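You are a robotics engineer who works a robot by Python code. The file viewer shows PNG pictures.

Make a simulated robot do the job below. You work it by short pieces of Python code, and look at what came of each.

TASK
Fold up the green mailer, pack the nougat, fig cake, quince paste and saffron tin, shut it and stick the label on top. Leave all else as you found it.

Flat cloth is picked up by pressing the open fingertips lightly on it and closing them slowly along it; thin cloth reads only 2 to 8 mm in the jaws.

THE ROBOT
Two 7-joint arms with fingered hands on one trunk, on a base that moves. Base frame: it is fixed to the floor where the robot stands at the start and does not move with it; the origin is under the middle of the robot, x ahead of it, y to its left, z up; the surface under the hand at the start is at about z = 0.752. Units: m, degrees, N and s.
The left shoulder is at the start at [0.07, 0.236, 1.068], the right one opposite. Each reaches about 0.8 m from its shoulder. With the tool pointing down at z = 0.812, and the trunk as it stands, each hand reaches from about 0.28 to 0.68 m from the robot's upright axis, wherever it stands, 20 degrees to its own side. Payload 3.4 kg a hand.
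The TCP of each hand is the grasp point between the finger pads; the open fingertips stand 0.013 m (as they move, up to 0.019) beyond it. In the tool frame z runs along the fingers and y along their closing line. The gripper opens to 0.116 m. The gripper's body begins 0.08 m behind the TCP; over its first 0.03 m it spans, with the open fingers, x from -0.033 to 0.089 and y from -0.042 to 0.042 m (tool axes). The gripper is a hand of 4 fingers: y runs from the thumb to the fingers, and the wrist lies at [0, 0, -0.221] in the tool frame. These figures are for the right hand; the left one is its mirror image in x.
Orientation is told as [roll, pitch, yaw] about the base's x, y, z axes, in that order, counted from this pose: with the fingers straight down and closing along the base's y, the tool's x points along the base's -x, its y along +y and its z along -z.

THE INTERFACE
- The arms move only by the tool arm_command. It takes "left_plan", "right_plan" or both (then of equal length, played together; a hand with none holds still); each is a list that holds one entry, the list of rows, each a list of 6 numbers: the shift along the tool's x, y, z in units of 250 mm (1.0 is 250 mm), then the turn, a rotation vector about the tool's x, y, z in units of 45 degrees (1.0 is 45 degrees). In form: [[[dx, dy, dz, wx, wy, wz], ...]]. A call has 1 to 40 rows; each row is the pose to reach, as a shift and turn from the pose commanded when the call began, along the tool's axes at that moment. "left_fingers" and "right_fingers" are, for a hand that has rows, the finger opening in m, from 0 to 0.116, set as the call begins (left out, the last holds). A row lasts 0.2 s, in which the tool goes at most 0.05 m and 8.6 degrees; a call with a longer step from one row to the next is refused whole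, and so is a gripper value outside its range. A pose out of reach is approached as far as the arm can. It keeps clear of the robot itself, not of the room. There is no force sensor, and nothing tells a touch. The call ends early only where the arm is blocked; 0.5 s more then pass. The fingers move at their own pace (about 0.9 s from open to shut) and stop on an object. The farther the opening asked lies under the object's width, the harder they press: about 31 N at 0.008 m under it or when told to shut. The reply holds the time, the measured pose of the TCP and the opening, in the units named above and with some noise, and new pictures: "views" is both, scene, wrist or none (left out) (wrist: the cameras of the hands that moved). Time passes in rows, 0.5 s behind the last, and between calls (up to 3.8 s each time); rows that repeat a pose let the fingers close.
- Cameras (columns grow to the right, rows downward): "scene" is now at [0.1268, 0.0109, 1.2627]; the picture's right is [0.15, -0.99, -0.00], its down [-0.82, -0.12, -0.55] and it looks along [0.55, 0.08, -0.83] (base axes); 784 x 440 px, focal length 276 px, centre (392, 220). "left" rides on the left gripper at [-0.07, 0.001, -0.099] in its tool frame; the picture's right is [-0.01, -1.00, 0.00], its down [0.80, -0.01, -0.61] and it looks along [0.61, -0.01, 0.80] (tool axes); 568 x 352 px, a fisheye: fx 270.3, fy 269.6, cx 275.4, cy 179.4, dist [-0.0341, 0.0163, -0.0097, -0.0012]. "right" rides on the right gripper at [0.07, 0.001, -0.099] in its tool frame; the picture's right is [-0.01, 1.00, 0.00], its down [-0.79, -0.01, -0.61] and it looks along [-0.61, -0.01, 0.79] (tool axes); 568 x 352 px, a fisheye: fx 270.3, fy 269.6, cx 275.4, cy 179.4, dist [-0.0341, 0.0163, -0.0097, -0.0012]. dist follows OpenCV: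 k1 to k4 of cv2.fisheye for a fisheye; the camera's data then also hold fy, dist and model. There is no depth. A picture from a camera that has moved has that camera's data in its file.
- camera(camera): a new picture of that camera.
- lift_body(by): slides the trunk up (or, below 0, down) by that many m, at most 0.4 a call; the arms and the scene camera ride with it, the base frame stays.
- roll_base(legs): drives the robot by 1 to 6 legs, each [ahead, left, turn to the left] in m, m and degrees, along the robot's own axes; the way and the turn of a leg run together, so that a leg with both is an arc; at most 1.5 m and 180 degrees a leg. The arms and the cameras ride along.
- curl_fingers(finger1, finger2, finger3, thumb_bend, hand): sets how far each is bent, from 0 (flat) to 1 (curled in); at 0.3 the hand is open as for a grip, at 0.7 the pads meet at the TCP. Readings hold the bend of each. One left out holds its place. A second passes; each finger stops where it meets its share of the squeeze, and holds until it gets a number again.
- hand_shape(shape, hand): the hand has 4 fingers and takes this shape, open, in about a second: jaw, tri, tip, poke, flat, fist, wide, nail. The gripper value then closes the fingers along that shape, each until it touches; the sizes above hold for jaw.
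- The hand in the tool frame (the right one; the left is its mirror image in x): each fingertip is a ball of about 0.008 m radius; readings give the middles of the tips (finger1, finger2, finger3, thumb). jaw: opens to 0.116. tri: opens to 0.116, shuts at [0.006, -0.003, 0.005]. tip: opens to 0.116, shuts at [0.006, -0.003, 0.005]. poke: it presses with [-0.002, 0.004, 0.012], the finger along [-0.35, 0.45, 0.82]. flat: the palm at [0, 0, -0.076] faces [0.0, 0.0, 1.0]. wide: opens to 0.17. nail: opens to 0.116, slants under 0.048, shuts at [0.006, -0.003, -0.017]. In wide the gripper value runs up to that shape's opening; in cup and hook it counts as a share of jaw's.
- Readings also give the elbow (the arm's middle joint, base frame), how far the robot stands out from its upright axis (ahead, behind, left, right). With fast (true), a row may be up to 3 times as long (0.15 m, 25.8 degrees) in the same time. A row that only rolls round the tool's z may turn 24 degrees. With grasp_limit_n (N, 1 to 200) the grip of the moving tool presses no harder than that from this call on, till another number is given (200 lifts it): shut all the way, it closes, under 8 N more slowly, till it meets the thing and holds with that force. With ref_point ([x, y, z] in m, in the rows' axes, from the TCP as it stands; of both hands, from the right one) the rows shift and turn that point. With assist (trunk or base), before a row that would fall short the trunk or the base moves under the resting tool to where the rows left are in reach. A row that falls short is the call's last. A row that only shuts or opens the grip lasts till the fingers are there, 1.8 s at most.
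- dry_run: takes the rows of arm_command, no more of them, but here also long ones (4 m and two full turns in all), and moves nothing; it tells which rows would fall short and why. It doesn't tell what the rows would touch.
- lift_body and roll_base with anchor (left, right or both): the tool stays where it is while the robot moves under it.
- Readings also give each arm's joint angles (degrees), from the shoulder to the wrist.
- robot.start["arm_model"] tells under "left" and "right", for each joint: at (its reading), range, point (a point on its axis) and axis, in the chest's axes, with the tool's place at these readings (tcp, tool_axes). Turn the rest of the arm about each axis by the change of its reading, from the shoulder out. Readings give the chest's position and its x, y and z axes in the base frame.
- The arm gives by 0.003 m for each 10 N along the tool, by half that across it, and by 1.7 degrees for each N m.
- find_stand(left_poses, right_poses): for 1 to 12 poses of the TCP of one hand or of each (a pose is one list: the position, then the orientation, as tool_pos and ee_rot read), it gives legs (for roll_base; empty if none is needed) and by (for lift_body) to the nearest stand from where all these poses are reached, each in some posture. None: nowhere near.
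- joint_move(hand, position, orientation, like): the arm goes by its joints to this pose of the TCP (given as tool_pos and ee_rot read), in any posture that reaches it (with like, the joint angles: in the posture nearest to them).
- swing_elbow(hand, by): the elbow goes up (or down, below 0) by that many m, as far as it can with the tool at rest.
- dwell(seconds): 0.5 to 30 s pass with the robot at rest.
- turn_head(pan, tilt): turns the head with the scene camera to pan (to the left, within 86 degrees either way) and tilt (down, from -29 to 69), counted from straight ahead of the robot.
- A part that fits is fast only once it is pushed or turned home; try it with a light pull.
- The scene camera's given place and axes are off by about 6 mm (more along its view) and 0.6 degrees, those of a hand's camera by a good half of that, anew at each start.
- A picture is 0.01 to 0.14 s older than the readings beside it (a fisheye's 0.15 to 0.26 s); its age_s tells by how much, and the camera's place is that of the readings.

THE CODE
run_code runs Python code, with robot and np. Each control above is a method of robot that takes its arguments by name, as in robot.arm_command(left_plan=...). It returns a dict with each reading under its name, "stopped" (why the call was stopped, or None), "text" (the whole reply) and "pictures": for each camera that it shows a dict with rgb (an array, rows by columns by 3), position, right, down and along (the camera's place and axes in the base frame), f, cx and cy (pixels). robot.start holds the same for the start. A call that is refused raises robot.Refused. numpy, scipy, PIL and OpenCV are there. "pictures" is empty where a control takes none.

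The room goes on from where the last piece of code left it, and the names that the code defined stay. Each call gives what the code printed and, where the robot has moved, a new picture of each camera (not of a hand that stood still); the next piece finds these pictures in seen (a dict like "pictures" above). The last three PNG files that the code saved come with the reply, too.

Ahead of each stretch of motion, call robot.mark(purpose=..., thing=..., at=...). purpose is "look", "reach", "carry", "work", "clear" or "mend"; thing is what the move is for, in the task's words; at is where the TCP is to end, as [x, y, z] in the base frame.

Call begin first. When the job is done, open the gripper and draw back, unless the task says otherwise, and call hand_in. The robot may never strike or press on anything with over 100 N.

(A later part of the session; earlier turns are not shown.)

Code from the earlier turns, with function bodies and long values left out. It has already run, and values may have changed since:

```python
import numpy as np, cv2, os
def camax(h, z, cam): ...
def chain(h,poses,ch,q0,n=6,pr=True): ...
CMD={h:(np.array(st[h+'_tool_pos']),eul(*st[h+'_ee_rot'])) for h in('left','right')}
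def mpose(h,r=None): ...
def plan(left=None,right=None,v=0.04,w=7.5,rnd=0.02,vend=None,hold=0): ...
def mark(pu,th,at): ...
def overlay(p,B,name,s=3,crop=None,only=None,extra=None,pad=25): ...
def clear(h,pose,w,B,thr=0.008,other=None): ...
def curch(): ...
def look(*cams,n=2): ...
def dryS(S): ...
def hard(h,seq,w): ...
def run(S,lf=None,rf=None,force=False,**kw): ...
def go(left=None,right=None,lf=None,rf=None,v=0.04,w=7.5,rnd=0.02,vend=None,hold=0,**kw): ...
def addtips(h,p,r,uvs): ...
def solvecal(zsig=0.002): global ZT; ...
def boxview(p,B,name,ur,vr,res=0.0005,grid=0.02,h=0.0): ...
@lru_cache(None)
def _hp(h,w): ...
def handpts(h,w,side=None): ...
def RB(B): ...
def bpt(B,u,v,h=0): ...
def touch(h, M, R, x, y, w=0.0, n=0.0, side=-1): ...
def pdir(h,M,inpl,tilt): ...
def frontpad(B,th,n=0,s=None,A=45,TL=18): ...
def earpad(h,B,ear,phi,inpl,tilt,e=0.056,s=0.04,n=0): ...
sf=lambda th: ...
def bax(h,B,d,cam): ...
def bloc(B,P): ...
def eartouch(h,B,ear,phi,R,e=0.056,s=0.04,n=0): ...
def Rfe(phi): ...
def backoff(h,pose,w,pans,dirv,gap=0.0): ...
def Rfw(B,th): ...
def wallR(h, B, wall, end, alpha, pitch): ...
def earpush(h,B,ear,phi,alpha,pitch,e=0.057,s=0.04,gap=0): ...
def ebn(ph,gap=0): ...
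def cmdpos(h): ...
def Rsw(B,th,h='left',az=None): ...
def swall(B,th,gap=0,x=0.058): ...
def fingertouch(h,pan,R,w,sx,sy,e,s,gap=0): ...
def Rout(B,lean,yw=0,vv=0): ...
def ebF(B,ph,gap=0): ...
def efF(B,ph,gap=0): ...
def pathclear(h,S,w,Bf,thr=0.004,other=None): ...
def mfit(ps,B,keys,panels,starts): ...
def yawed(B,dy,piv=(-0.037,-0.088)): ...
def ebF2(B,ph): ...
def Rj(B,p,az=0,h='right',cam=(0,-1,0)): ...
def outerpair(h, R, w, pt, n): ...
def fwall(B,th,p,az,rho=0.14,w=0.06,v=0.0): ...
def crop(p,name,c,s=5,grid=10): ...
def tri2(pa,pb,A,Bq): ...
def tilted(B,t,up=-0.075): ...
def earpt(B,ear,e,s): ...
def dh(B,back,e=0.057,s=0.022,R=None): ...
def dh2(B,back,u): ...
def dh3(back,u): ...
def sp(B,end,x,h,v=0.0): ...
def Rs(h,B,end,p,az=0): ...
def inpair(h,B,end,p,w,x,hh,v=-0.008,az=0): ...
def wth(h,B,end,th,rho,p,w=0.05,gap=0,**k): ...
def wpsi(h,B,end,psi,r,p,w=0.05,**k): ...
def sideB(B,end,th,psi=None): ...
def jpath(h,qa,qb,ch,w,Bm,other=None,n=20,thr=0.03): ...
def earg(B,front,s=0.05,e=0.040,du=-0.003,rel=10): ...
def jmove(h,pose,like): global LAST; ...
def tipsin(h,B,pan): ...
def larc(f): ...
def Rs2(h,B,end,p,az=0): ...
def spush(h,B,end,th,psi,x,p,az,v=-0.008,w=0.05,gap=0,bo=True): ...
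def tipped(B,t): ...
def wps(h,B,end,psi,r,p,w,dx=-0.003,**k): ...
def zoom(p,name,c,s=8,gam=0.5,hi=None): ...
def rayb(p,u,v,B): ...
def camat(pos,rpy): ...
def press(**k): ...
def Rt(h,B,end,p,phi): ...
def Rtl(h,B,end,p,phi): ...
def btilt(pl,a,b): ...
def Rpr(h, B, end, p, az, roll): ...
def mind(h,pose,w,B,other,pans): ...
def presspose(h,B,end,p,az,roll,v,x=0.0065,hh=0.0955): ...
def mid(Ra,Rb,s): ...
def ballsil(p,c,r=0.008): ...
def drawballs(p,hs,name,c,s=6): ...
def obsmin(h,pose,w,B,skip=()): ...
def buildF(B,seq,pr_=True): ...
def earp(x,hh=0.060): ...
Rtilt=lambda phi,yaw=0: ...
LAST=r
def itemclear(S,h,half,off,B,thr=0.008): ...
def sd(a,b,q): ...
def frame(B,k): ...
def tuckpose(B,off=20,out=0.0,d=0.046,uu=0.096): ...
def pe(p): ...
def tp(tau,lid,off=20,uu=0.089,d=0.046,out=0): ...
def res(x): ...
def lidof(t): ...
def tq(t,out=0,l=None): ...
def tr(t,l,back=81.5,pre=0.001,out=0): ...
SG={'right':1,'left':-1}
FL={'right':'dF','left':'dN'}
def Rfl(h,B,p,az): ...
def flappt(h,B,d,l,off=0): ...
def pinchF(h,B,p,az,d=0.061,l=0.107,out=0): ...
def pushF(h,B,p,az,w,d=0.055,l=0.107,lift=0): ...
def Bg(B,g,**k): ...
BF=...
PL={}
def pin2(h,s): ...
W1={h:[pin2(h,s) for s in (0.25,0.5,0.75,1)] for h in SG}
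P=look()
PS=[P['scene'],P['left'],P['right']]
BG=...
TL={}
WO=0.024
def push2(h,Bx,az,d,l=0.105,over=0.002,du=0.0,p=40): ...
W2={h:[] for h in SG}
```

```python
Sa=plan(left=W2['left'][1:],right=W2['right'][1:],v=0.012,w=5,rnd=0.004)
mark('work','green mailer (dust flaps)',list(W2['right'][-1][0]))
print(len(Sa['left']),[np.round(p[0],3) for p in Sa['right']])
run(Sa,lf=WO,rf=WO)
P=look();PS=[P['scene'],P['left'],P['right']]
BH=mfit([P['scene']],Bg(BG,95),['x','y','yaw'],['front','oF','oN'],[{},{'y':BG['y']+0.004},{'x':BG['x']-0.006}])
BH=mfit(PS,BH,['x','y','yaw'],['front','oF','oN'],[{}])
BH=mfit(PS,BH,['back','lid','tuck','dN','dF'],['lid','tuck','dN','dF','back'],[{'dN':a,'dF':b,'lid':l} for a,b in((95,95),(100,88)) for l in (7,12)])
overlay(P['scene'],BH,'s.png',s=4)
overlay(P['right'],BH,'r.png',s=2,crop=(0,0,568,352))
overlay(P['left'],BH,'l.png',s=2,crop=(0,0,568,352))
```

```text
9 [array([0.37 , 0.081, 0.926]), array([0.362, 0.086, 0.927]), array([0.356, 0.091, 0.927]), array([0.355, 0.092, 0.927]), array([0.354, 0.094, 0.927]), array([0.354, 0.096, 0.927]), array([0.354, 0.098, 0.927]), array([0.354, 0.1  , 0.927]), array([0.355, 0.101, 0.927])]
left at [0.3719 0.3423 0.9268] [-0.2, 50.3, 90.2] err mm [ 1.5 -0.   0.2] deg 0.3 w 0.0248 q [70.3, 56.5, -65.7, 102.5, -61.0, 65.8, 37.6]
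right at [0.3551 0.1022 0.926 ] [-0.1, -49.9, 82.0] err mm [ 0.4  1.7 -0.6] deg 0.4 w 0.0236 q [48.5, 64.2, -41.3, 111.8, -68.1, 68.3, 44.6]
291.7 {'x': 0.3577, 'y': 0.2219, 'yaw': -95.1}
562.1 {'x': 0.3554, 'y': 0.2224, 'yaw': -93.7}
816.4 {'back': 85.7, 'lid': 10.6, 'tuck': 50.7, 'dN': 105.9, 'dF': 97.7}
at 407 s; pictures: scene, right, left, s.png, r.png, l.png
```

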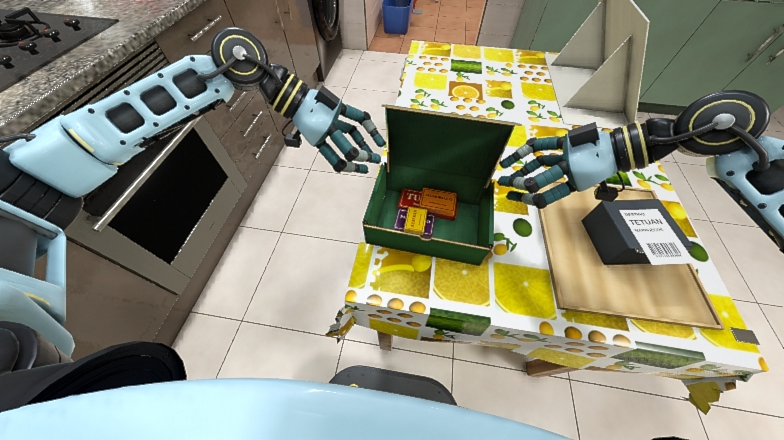

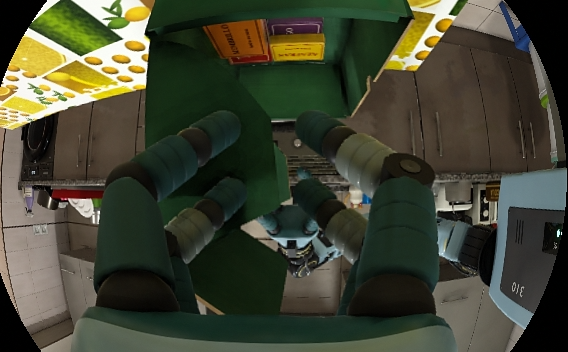

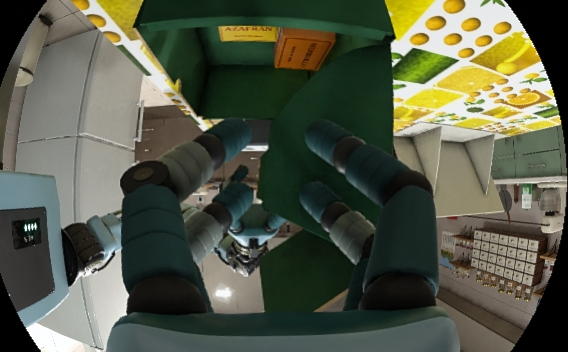

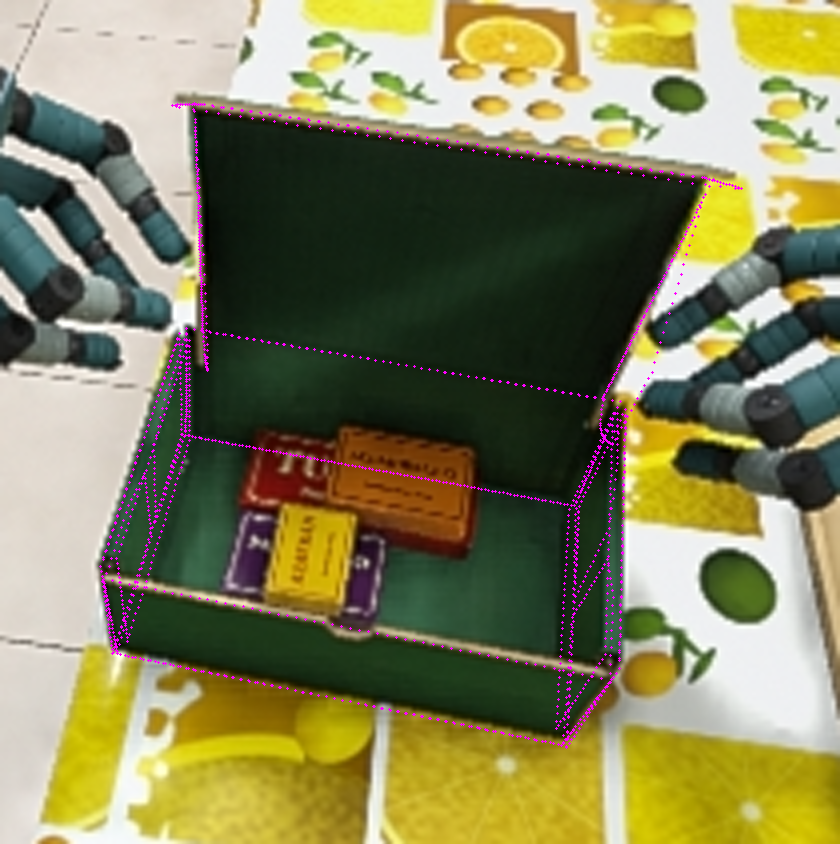

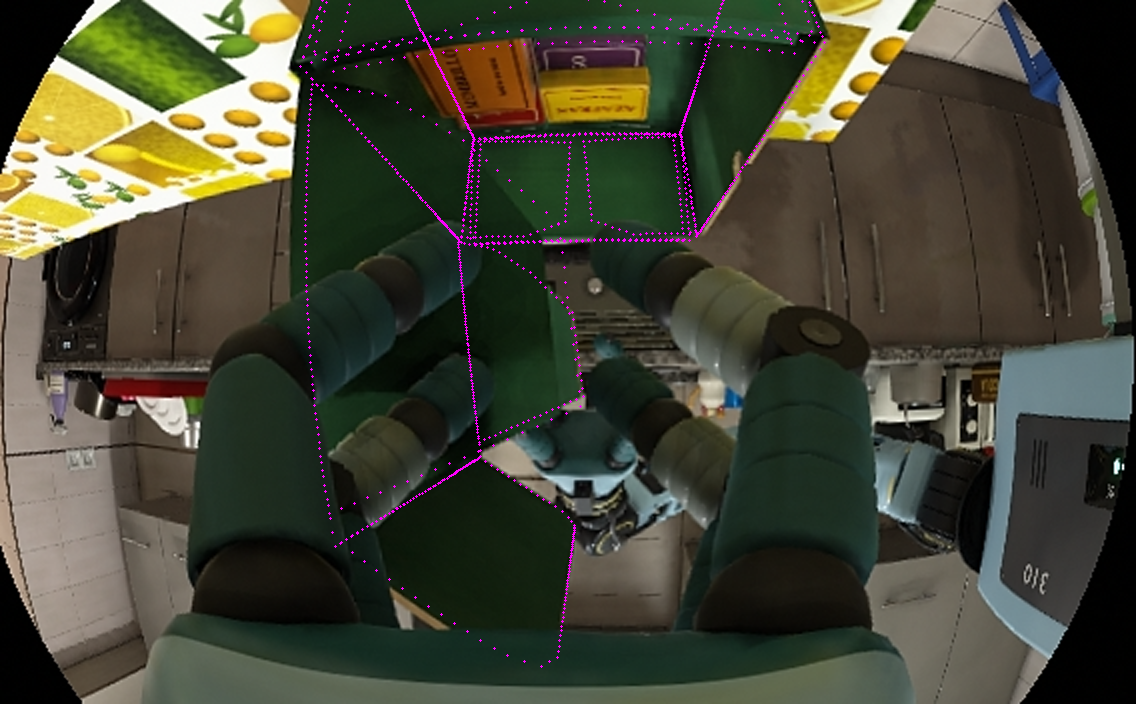

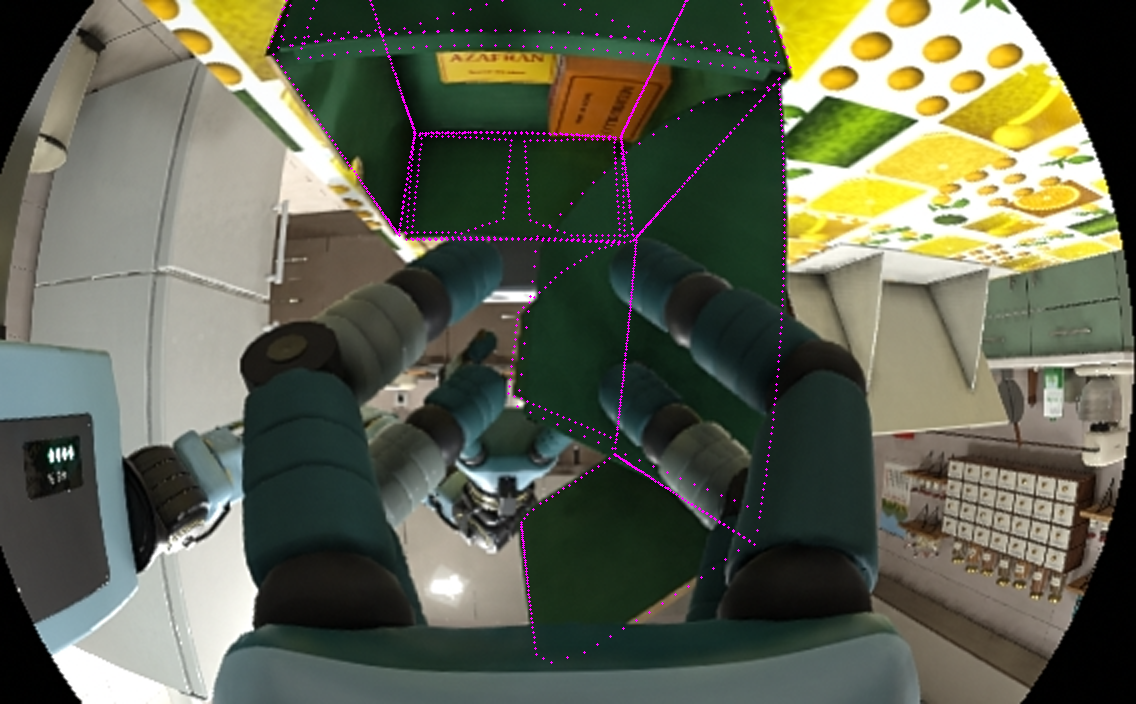

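```python
BH={**BH,'x':0.3563,'yaw':-94.0}
TL={}
for h in SG:
    p_,R_=mpose(h);M=frame(BH,'lid');uh=RB(BH)[:,0]
    q=p_+R_@np.array(LAST[h+'_fingertips'][2])-M[:3,3]
    qc=CMD[h][0]+CMD[h][1]@np.array([-0.019*SG[h],-(WO/2+0.008),0.005])-M[:3,3]
    TL[h]=np.array([qc@uh,qc@M[:3,0],qc@M[:3,2]]);print(h,np.round([q@uh,q@M[:3,0],q@M[:3,2]],4),np.round(TL[h],4))
def drag(h,l,bk,s):
    Bx={**BH,'lid':l,'back':bk};M=frame(Bx,'lid');uh=RB(Bx)[:,0]
    u=TL[h][0]+s*(SG[h]*0.110-TL[h][0]);Pp=M[:3,3]+uh*u+M[:3,0]*TL[h][1]+M[:3,2]*TL[h][2]
    R=Rfl(h,Bx,40,4-4*s)
    return (Pp-R@np.array([-0.019*SG[h],-(WO/2+0.008),0.005]),R),Bg(Bx,95)
W3={h:[] for h in SG}
for l in np.linspace(15,57,8):
    bk=85.7+(l-10.6)/46.4*1.8
    for h in SG:
        ps,Bx=drag(h,l,bk,min(1,(l-10.6)/27));W3[h].append(ps)
        if l>35: print(h,round(l+bk-90),np.round(bloc(BH,ps[0]),3),clear(h,ps,WO,Bx,0.009))
```

```text
right [0.1054 0.1066 0.0448] [0.107  0.1071 0.0435]
left [-0.1068  0.1083  0.0434] [-0.1061  0.1072  0.0445]
right 36 [ 0.126 -0.037  0.133] ['dF:tip -3']
left 36 [-0.126 -0.038  0.132] ['dN:tip -3']
right 42 [ 0.126 -0.043  0.122] ['dF:tip -3']
left 42 [-0.126 -0.044  0.121] ['dN:tip -3']
right 48 [ 0.126 -0.048  0.11 ] ['dF:tip -3', 'oF:tip 8', 'rF:tip 9']
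left 48 [-0.126 -0.049  0.11 ] ['dN:tip -3', 'oN:tip 8', 'rN:tip 8']
right 54 [ 0.126 -0.052  0.098] ['efF:tip 9', 'dF:tip -3', 'oF:tip 6', 'rF:tip 8']
left 54 [-0.126 -0.053  0.098] ['efN:tip 9', 'dN:tip -3', 'oN:tip 6', 'rN:tip 8']
at 407 s; pictures: none, as the robot has not moved
```

```python
def drag(h,l,bk,s):
    Bx={**BH,'lid':l,'back':bk};M=frame(Bx,'lid');uh=RB(Bx)[:,0]
    u=TL[h][0]+s*(SG[h]*0.111-TL[h][0]);Pp=M[:3,3]+uh*u+M[:3,0]*TL[h][1]+M[:3,2]*TL[h][2]
    R=Rfl(h,Bx,40,4-4*s)
    return (Pp-R@np.array([-0.019*SG[h],-(WO/2+0.008),0.005]),R),Bg(Bx,95)
W3={h:[] for h in SG}
for l in np.linspace(15,59,9):
    bk=85.7+(l-10.6)/48.4*1.8
    for h in SG:
        ps,Bx=drag(h,l,bk,min(1,(l-10.6)/27));W3[h].append(ps)
mark('work','green mailer (lid)',list(W3['right'][-1][0]))
go(left=W3['left'],right=W3['right'],v=0.010,w=5,rnd=0.004)
P=look();PS=[P['scene'],P['left'],P['right']]
BI=mfit([P['scene']],Bg(Bx,95),['x','y','yaw'],['front'],[{},{'x':BH['x']-0.006}])
BI=mfit(PS,BI,['back','lid','tuck'],['lid','tuck','back'],[{'lid':l} for l in (50,55,59)])
overlay(P['scene'],BI,'s.png',s=4)
overlay(P['right'],BI,'r.png',s=2,crop=(0,0,568,352))
overlay(P['left'],BI,'l.png',s=2,crop=(0,0,568,352))
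```

```text
left at [0.3124 0.3528 0.8482] [-0.2, 50.0, 85.6] err mm [ 0.9 -0.1  1.1] deg 0.3 w 0.0251 q [58.8, 64.4, -68.3, 112.0, -61.9, 58.8, 27.7]
right at [0.2941 0.1017 0.8483] [0.1, -50.2, 85.8] err mm [-0.3  2.3  0.4] deg 0.2 w 0.0234 q [32.9, 73.9, -43.1, 121.1, -66.0, 56.1, 32.7]
146.3 {'x': 0.356, 'y': 0.2233, 'yaw': -93.3}
393.9 {'back': 87.5, 'lid': 61.4, 'tuck': 42.9}
at 410 s; pictures: scene, right, left, s.png, r.png, l.png
```

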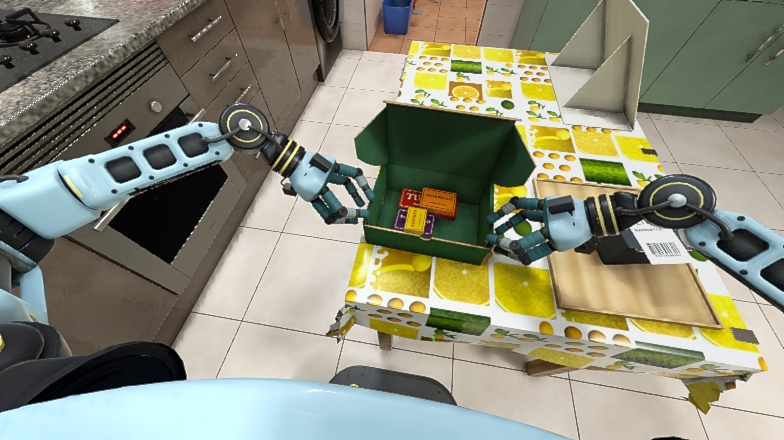

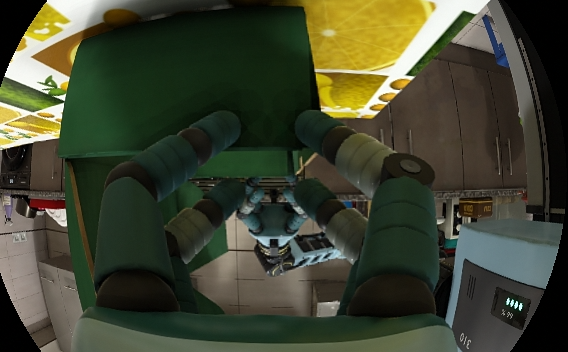

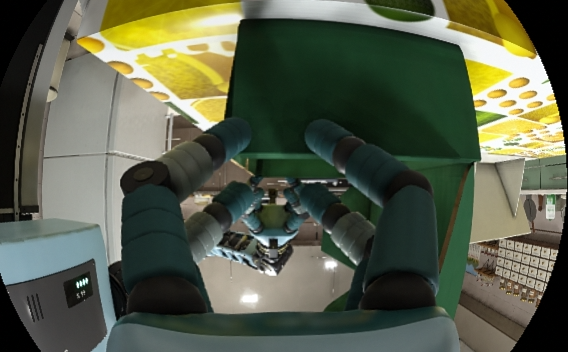

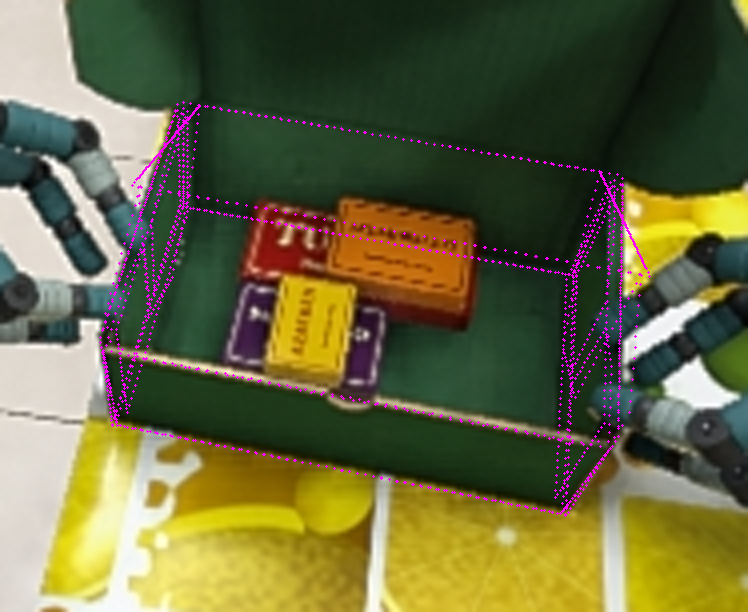

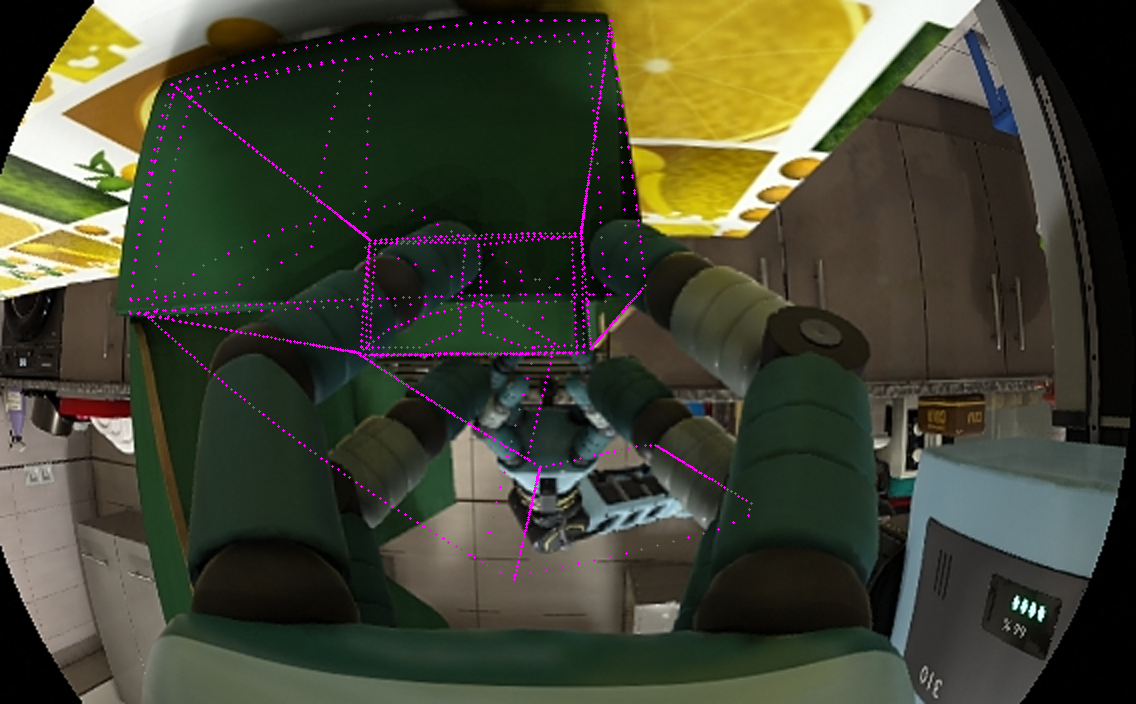

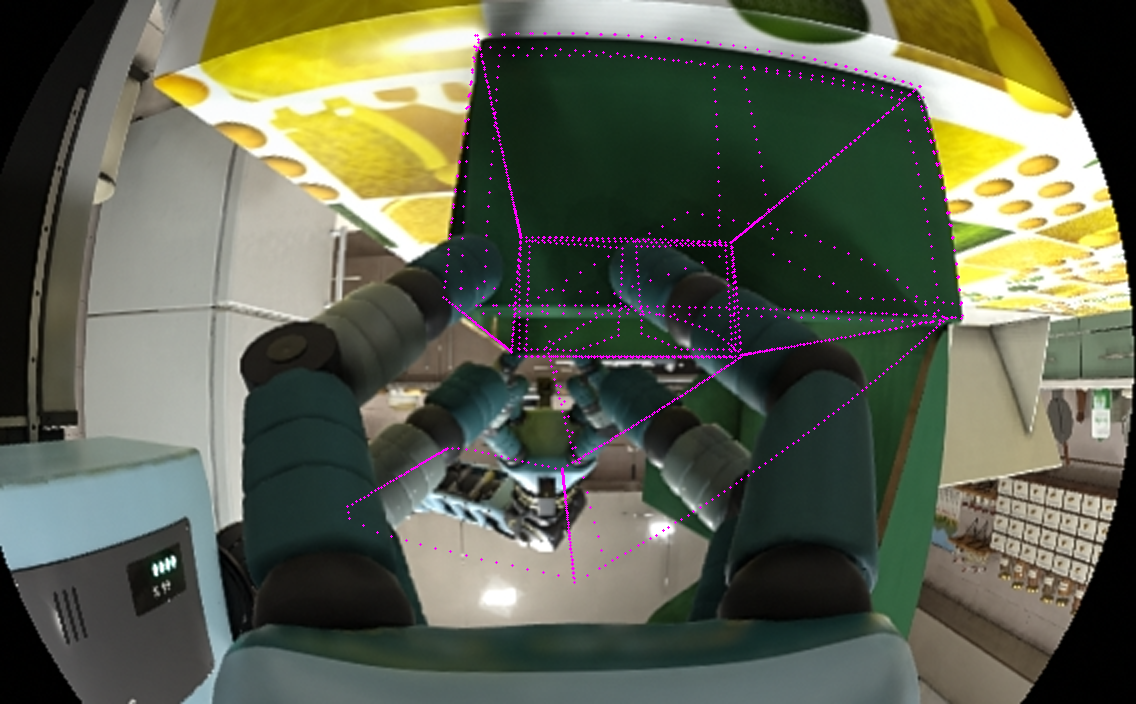

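```python
BI={**BH,'x':0.356,'y':0.2233,'yaw':-93.5,'dN':57,'dF':57,'lid':10,'tuck':53}
BI=mfit(PS,BI,['x','y','yaw','front'],['front','oF','oN'],[{}])
BI=mfit(PS,BI,['back','lid','tuck','dN','dF'],['lid','tuck','dN','dF','back'],[{'dN':a,'dF':a,'lid':l} for a in(52,60) for l in (8,12)])
overlay(P['scene'],BI,'s.png',s=4)
zoom(P['right'],'r.png',(40,120,160,230),s=8,gam=0.6)
zoom(P['left'],'l.png',(400,120,520,230),s=8,gam=0.6)
```

```text
616.8 {'x': 0.3563, 'y': 0.2223, 'yaw': -93.4, 'front': 85.9}
722.1 {'back': 86.5, 'lid': 4.8, 'tuck': 56.5, 'dN': 54.3, 'dF': 52.9}
at 410 s; pictures: s.png, r.png, l.png
```

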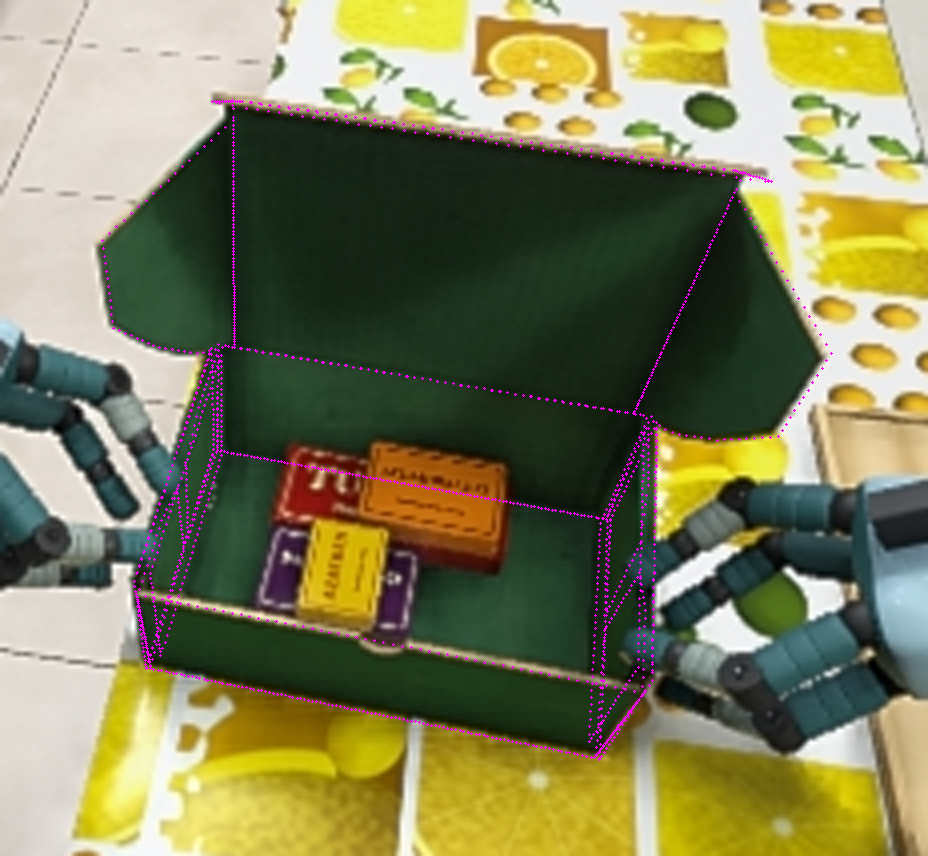

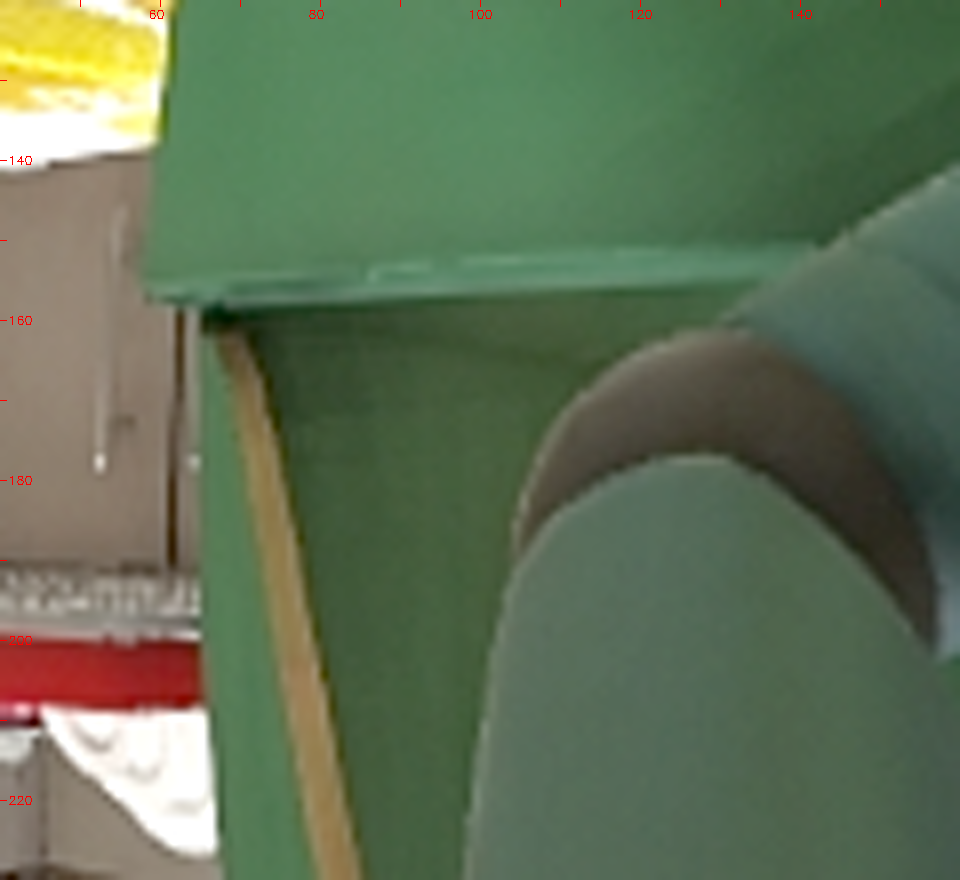

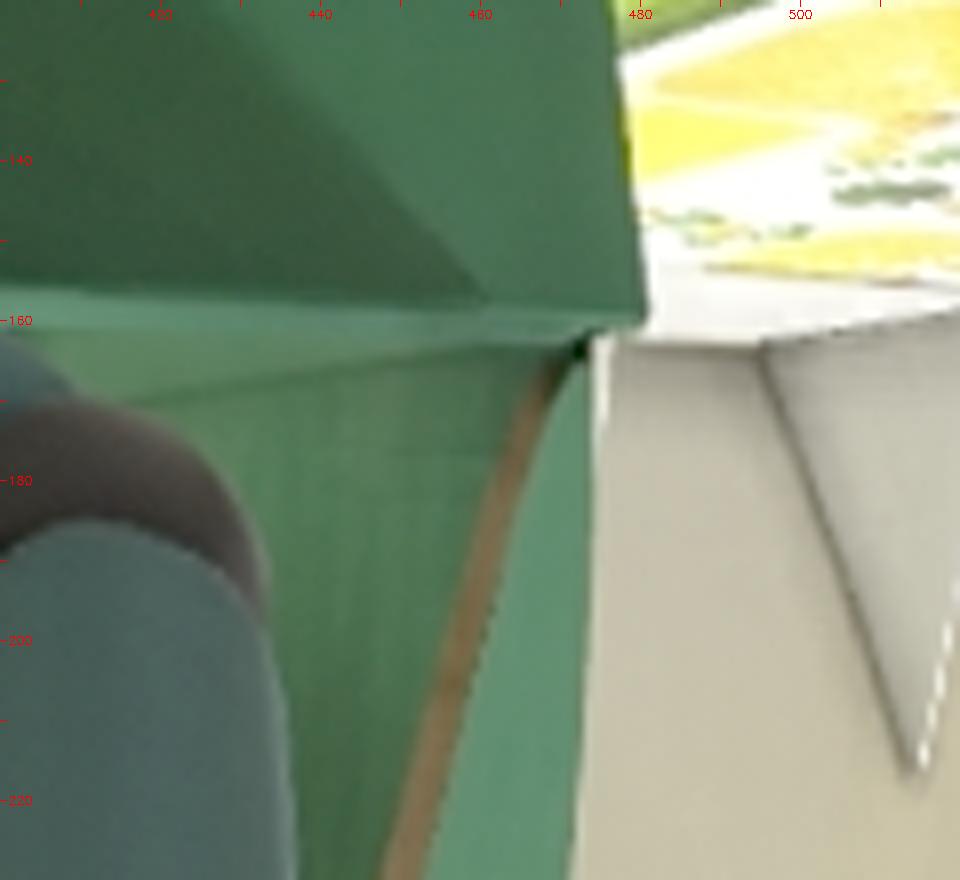

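```python
WC=0.047
def clampP(h,Bx,uf,l,nf,p=42,a=20,w=WC):
    M=frame(Bx,'lid');lh=M[:3,0];nh=M[:3,2];uh=RB(Bx)[:,0]*SG[h];p=np.radians(p);a=np.radians(a)
    z=-uh*np.cos(p)*np.cos(a)+nh*np.cos(p)*np.sin(a)-lh*np.sin(p)
    c=uh*np.sin(p)*np.cos(a)-nh*np.sin(p)*np.sin(a)-lh*np.cos(p)
    R=camax(h,z,c);sy=np.sign(R[:,1]@nh)
    F=M[:3,3]+uh*uf+lh*l+nh*nf
    return (F-R@np.array([-0.019*SG[h],sy*(w/2+0.008),0.005]),R)
ch=curch();SEQ={}
for h in SG:
    seq=[(clampP(h,BI,0.172,0.114,0.041),BI),(clampP(h,BI,0.150,0.114,0.041),BI),(clampP(h,BI,0.130,0.114,0.044),Bg(BI,73)),(clampP(h,BI,0.111,0.114,0.045),Bg(BI,97))]
    for l in (20,35,48,59):
        Bx=Bg(BI,97,lid=l,back=87);seq.append((clampP(h,Bx,0.111,0.114-0.011*(l-5)/54,0.0485),Bx))
    SEQ[h]=seq
    for ps,Bx in seq: print(h,Bx['dF'],Bx['lid'],np.round(ps[0],3),clear(h,ps,WC,Bx,0.01))
    chain(h,[s[0] for s in seq],ch,LAST[h+'_joint angles'])
```

```text
right 52.87770757767048 4.781570641023361 [0.419 0.042 0.939] []
right 52.87770757767048 4.781570641023361 [0.421 0.064 0.939] ['dF:tip -0']
right 73 4.781570641023361 [0.419 0.084 0.939] ['lid:tip 5', 'dF:tip -1']
right 97 4.781570641023361 [0.419 0.103 0.939] ['lid:tip 4', 'dF:tip -0']
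right 97 20 [0.388 0.105 0.928] ['lid:tip 1', 'dF:tip 0']
right 97 35 [0.368 0.106 0.912] ['lid:tip 1', 'dF:tip 0']
right 97 48 [0.354 0.107 0.894] ['lid:tip 1', 'dF:tip 0']
right 97 59 [0.346 0.107 0.877] ['lid:tip 1', 'dF:tip 0', 'oF:tip 8', 'rF:tip 5', 'iF:tip 6']
[0.419 0.042 0.939] [ 83.  48. -74.  66. -51.  94.   5.] err 0.000 0.0 elbow [ 0.17 -0.18  1.05]
[0.421 0.064 0.939] [ 90.  47. -86.  68. -44.  89.   4.] err 0.000 0.0 elbow [ 0.17 -0.17  1.07]
[0.419 0.084 0.939] [ 90.  46. -87.  70. -44.  86.   6.] err 0.000 0.0 elbow [ 0.17 -0.17  1.07]
[0.419 0.103 0.939] [ 91.  45. -87.  71. -44.  84.   8.] err 0.000 0.0 elbow [ 0.18 -0.16  1.07]
[0.388 0.105 0.928] [ 89.  59. -86.  96. -53.  68.   7.] err 0.000 0.0 elbow [ 0.13 -0.21  1.07]
[0.368 0.106 0.912] [ 86.  69. -86. 113. -64.  53.   5.] err 0.000 0.0 elbow [ 0.09 -0.24  1.06]
[0.354 0.107 0.894] [ 81.  76. -87. 124. -76.  40.   4.] err 0.000 0.0 elbow [ 0.06 -0.25  1.06]
[0.346 0.107 0.877] [ 75.  81. -88. 131. -91.  28.   6.] err 0.000 0.0 elbow [ 0.04 -0.26  1.05]
left 52.87770757767048 4.781570641023361 [0.44  0.394 0.939] []
left 52.87770757767048 4.781570641023361 [0.439 0.372 0.939] ['dN:tip 1']
left 73 4.781570641023361 [0.435 0.353 0.939] ['lid:tip 5', 'dN:tip -1']
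left 97 4.781570641023361 [0.433 0.334 0.939] ['lid:tip 4', 'dN:tip -0']
left 97 20 [0.402 0.336 0.928] ['lid:tip 1', 'dN:tip 0']
left 97 35 [0.381 0.337 0.912] ['lid:tip 1', 'dN:tip 0']
left 97 48 [0.368 0.338 0.894] ['lid:tip 1', 'dN:tip 0']
left 97 59 [0.36  0.338 0.877] ['lid:tip 1', 'dN:tip 0', 'oN:tip 8', 'rN:tip 5', 'iN:tip 6']
[0.44  0.394 0.939] [ 90.  33. -86.  50. -44.  96.  -3.] err 0.000 0.0 elbow [0.2  0.61 1.07]
[0.439 0.372 0.939] [ 93.  32. -91.  52. -41.  92.  -2.] err 0.000 0.0 elbow [0.21 0.6  1.08]
[0.435 0.353 0.939] [ 93.  31. -92.  55. -40.  90.   0.] err 0.000 0.0 elbow [0.21 0.6  1.08]
[0.433 0.334 0.939] [ 93.  30. -92.  57. -40.  88.   2.] err 0.000 0.0 elbow [0.21 0.59 1.08]
[0.402 0.336 0.928] [ 93.  46. -91.  86. -49.  69.   2.] err 0.000 0.0 elbow [0.17 0.66 1.08]
[0.381 0.337 0.912] [ 89.  57. -89. 104. -60.  55.   0.] err 0.000 0.0 elbow [0.13 0.69 1.07]
[0.368 0.338 0.894] [ 83.  65. -88. 116. -73.  42.  -1.] err 0.000 0.0 elbow [0.1  0.72 1.05]
[0.36  0.338 0.877] [ 77.  69. -88. 123. -86.  31.  -1.] err 0.000 0.0 elbow [0.08 0.73 1.04]
at 410 s; pictures: none, as the robot has not moved
```

```python
WP={}
for h in SG:
    pre=clampP(h,BI,0.168,0.114,0.041);c0=CMD[h];uh=RB(BI)[:,0]*SG[h]
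    w1=(c0[0]+0.45*(pre[0]-c0[0])+uh*0.034+[0,0,0.006],mid(c0[1],pre[1],0.5))
    w2=(c0[0]+0.88*(pre[0]-c0[0])+uh*0.018,mid(c0[1],pre[1],0.92))
    WP[h]=[w1,w2,pre]
S=plan(left=WP['left'],right=WP['right'],v=0.035,w=7,rnd=0.012)
for h in SG:
    for i,p in enumerate(S[h]):
        c=clear(h,p,WC,BI,0.012)
        if c: print(h,i,c)
print(dryS(S))
```

```text
right 0 ['dF:prox 6']
right 1 ['dF:mid -5']
right 2 ['dF:tip -9']
right 3 ['dF:tip 11']
left 0 ['dN:prox 3']
left 1 ['dN:mid -7']
left 2 ['dN:tip -7']
(True, '7 rows: every row is in reach')
at 410 s; pictures: scene
```

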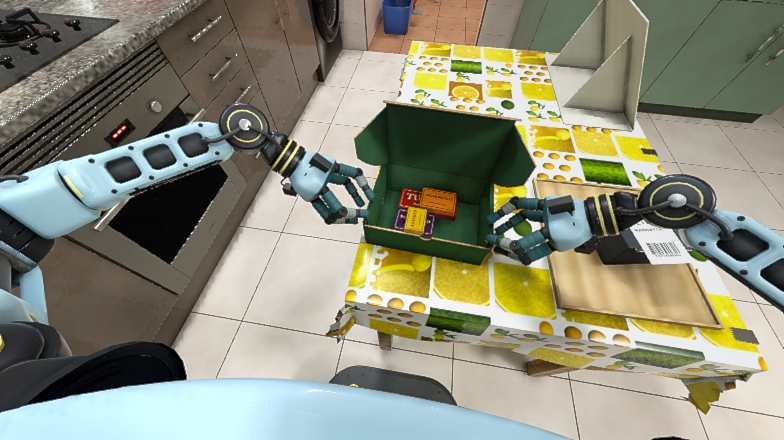

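```python
for h in SG:
    pre=clampP(h,BI,0.164,0.114,0.041);c0=CMD[h];uh=RB(BI)[:,0]*SG[h]
    print(np.round(bloc(BI,c0[0]),3),np.round(bloc(BI,pre[0]),3))
    w1=(bpt(BI,SG[h]*0.185,-0.035,0.145),mid(c0[1],pre[1],0.25))
    w2=(bpt(BI,SG[h]*0.192,0.03,0.183),mid(c0[1],pre[1],0.75))
    WP[h]=[w1,w2,pre]
S=plan(left=WP['left'],right=WP['right'],v=0.03,w=7,rnd=0.015)
for h in SG:
    for i,p in enumerate(S[h]):
        c=clear(h,p,WC,BI,0.012)
        if c: print(h,i,c)
print(dryS(S))
```

```text
[ 0.126 -0.054  0.094] [0.169 0.074 0.186]
[-0.128 -0.052  0.094] [-0.169  0.074  0.186]
right 0 ['dF:prox 11']
right 1 ['dF:prox 10']
right 3 ['dF:tip 12']
right 4 ['dF:tip 7']
right 7 ['dF:tip 9']
right 8 ['dF:tip 11']
left 0 ['dN:prox 8']
left 1 ['dN:prox 9']
left 3 ['dN:tip 12']
left 4 ['dN:tip 9']
left 7 ['dN:tip 11']
(True, '9 rows: every row is in reach')
at 410 s; pictures: scene
```

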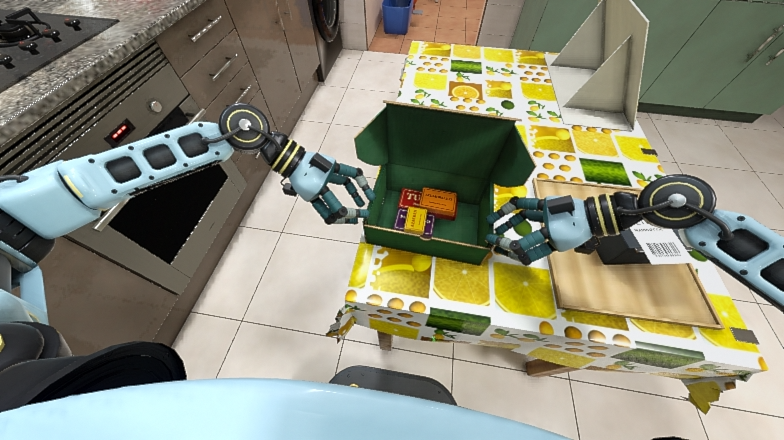

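```python
for h in SG:
    WP[h][0]=(bpt(BI,SG[h]*0.19,-0.037,0.143),WP[h][0][1]);WP[h][1]=(bpt(BI,SG[h]*0.196,0.035,0.183),WP[h][1][1])
    WP[h]=WP[h][:3]+[clampP(h,BI,0.148,0.114,0.041),clampP(h,BI,0.128,0.114,0.0435),clampP(h,BI,0.1095,0.114,0.0445)]
mark('mend','green mailer (dust flaps)',list(WP['right'][-1][0]))
go(left=WP['left'],right=WP['right'],lf=WC,rf=WC,v=0.03,w=7,rnd=0.012,vend=(0.045,0.009))
P=look();PS=[P['scene'],P['left'],P['right']]
BJ=mfit(PS,Bg(BI,99),['x','y','yaw'],['front','oF','oN'],[{}])
BJ=mfit(PS,BJ,['back','lid','tuck','dN','dF'],['lid','tuck','dN','dF','back'],[{'lid':l} for l in (5,9)])
overlay(P['scene'],BJ,'s.png',s=4)
overlay(P['right'],BJ,'r.png',s=2,crop=(0,0,568,352))
overlay(P['left'],BJ,'l.png',s=2,crop=(0,0,568,352))
def tipsl(Bx,hs=SG):
    M=frame(Bx,'lid');uh=RB(Bx)[:,0]
    for h in hs:
        p_,R_=mpose(h)
        print(h,[tuple(np.round([q@uh,q@M[:3,0],q@M[:3,2]],4)) for q in [p_+R_@np.array(t)-M[:3,3] for t in LAST[h+'_fingertips']]])
tipsl(BJ)
```

```text
left at [0.4334 0.3333 0.939 ] [-1.4, 47.7, 65.4] err mm [ 0.4  1.1 -0.3] deg 0.3 w 0.0477 q [80.5, 29.0, -67.2, 58.8, -59.1, 94.6, 8.9]
right at [0.4193 0.105  0.9381] [-1.8, -47.6, 108.1] err mm [-0.2  0.8 -1.2] deg 0.2 w 0.0471 q [66.6, 38.2, -46.6, 72.7, -69.8, 97.8, 17.8]
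460.5 {'x': 0.3558, 'y': 0.2236, 'yaw': -94.0}
871.4 {'back': 81.1, 'lid': 14.9, 'tuck': 52.0, 'dN': 103.4, 'dF': 100.6}
right [(np.float64(0.1342), np.float64(0.0885), np.float64(0.0345)), (np.float64(0.1094), np.float64(0.118), np.float64(0.0415)), (np.float64(0.088), np.float64(0.1126), np.float64(-0.0169)), (np.float64(0.1115), np.float64(0.0843), np.float64(-0.0245))]
left [(np.float64(-0.1346), np.float64(0.0904), np.float64(0.0382)), (np.float64(-0.1102), np.float64(0.1204), np.float64(0.0434)), (np.float64(-0.0895), np.float64(0.114), np.float64(-0.0156)), (np.float64(-0.1125), np.float64(0.0858), np.float64(-0.0228))]
at 413 s; pictures: scene, right, left, s.png, r.png, l.png
```

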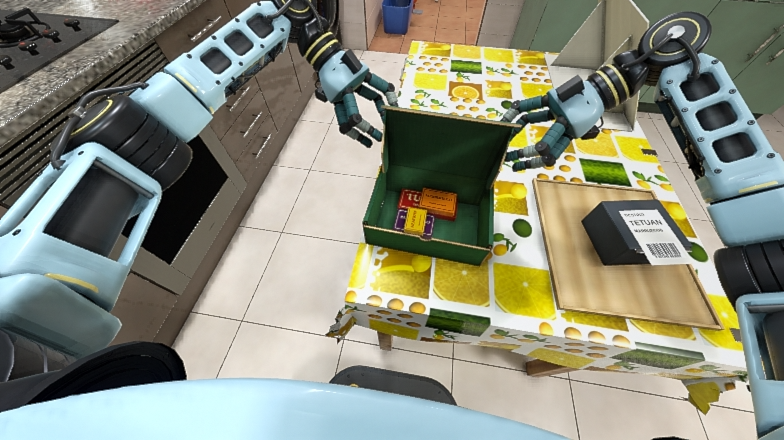

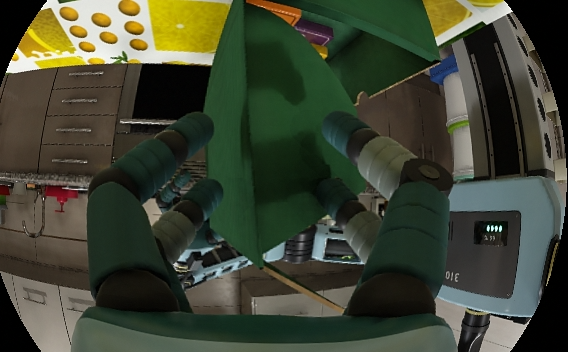

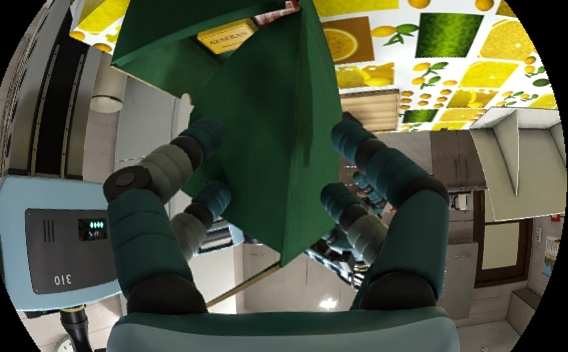

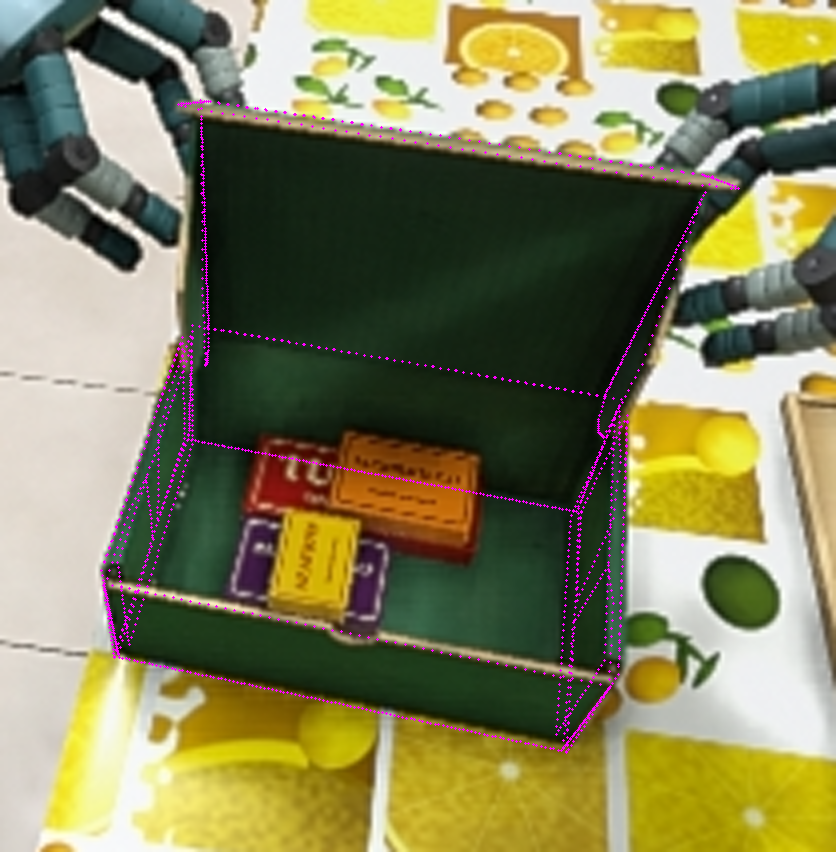

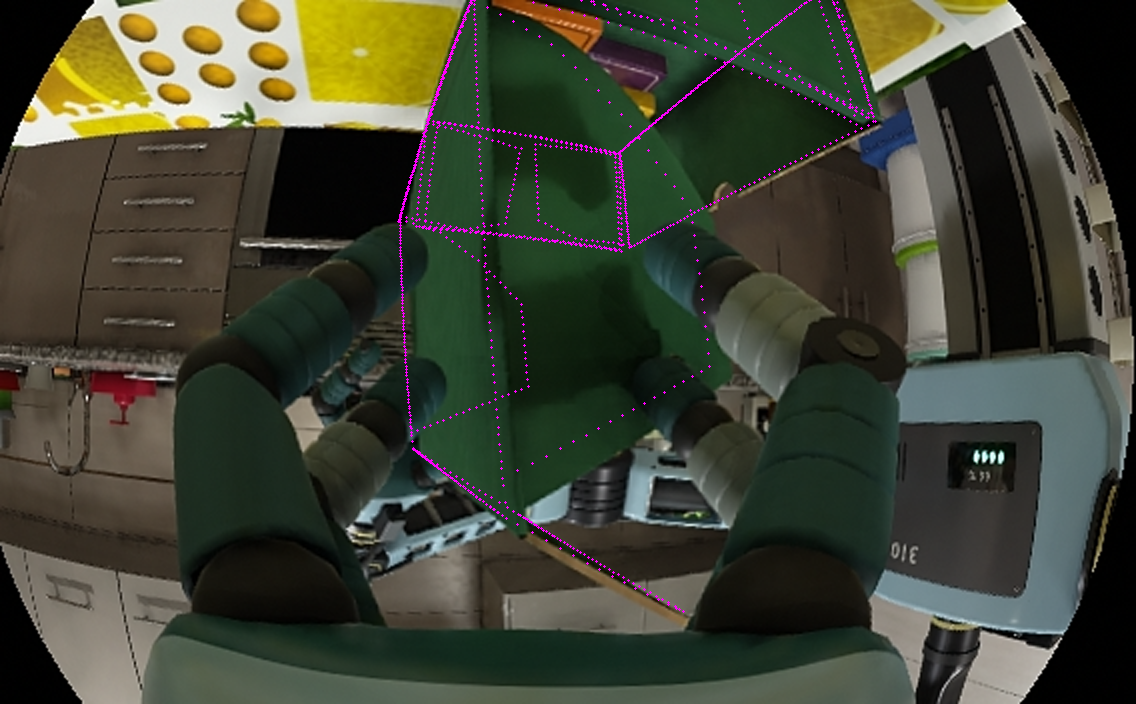

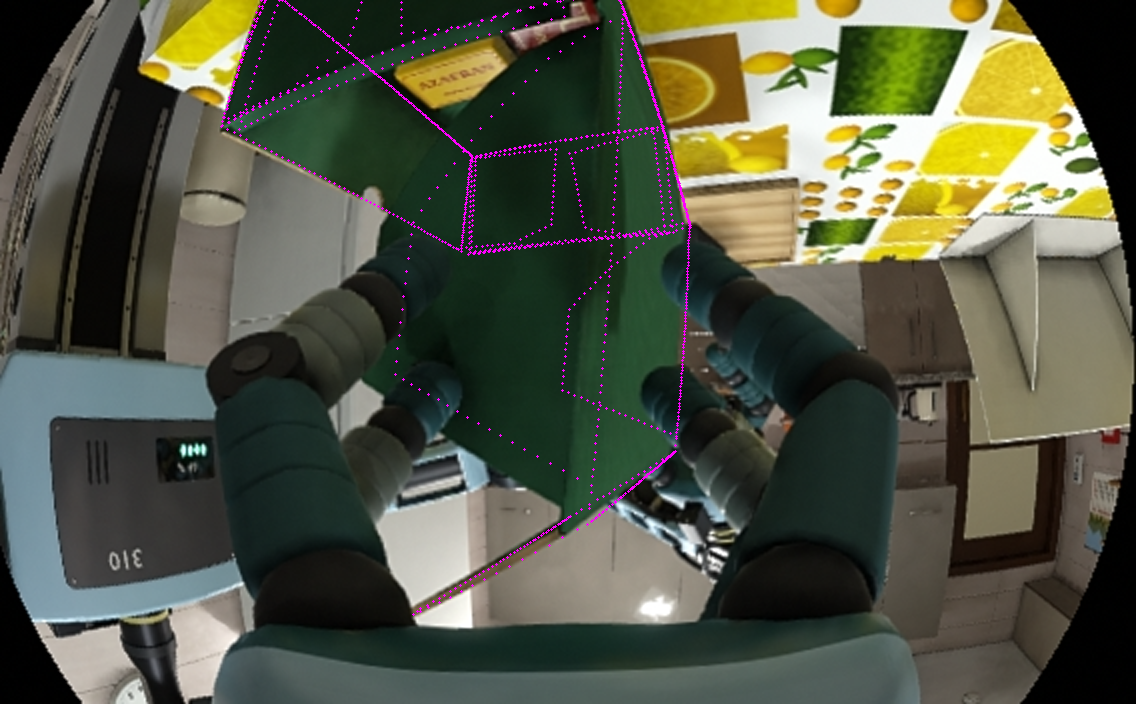

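```python
BJ={**BI,'lid':9,'dN':94,'dF':94,'tuck':53}
BJ=mfit(PS,BJ,['lid','tuck','dN','dF'],['lid','tuck','dN','dF'],[{'lid':l,'dN':a,'dF':a} for l in (8,10,12) for a in (90,96)])
overlay(P['scene'],BJ,'s.png',s=4)
overlay(P['right'],BJ,'r.png',s=2,crop=(0,0,568,352),only=['lid','tuck','dF','oF'])
overlay(P['left'],BJ,'l.png',s=2,crop=(0,0,568,352),only=['lid','tuck','dN','oN'])
def tipsl(Bx,hs=SG):
    M=frame(Bx,'lid');uh=RB(Bx)[:,0]
    for h in hs:
        p_,R_=mpose(h)
        print(h,np.round([[q@uh,q@M[:3,0],q@M[:3,2]] for q in [p_+R_@np.array(t)-M[:3,3] for t in LAST[h+'_fingertips']]],4).tolist())
tipsl(BJ)
```

```text
677.4 {'lid': 7.4, 'tuck': 54.1, 'dN': 95.6, 'dF': 98.4}
right [[0.1334, 0.0859, 0.0321], [0.1086, 0.1151, 0.04], [0.0877, 0.1119, -0.0188], [0.1113, 0.0839, -0.0273]]
left [[-0.1354, 0.0875, 0.0331], [-0.1111, 0.1172, 0.0397], [-0.0898, 0.1132, -0.0192], [-0.1127, 0.0852, -0.0278]]
at 413 s; pictures: s.png, r.png, l.png
```

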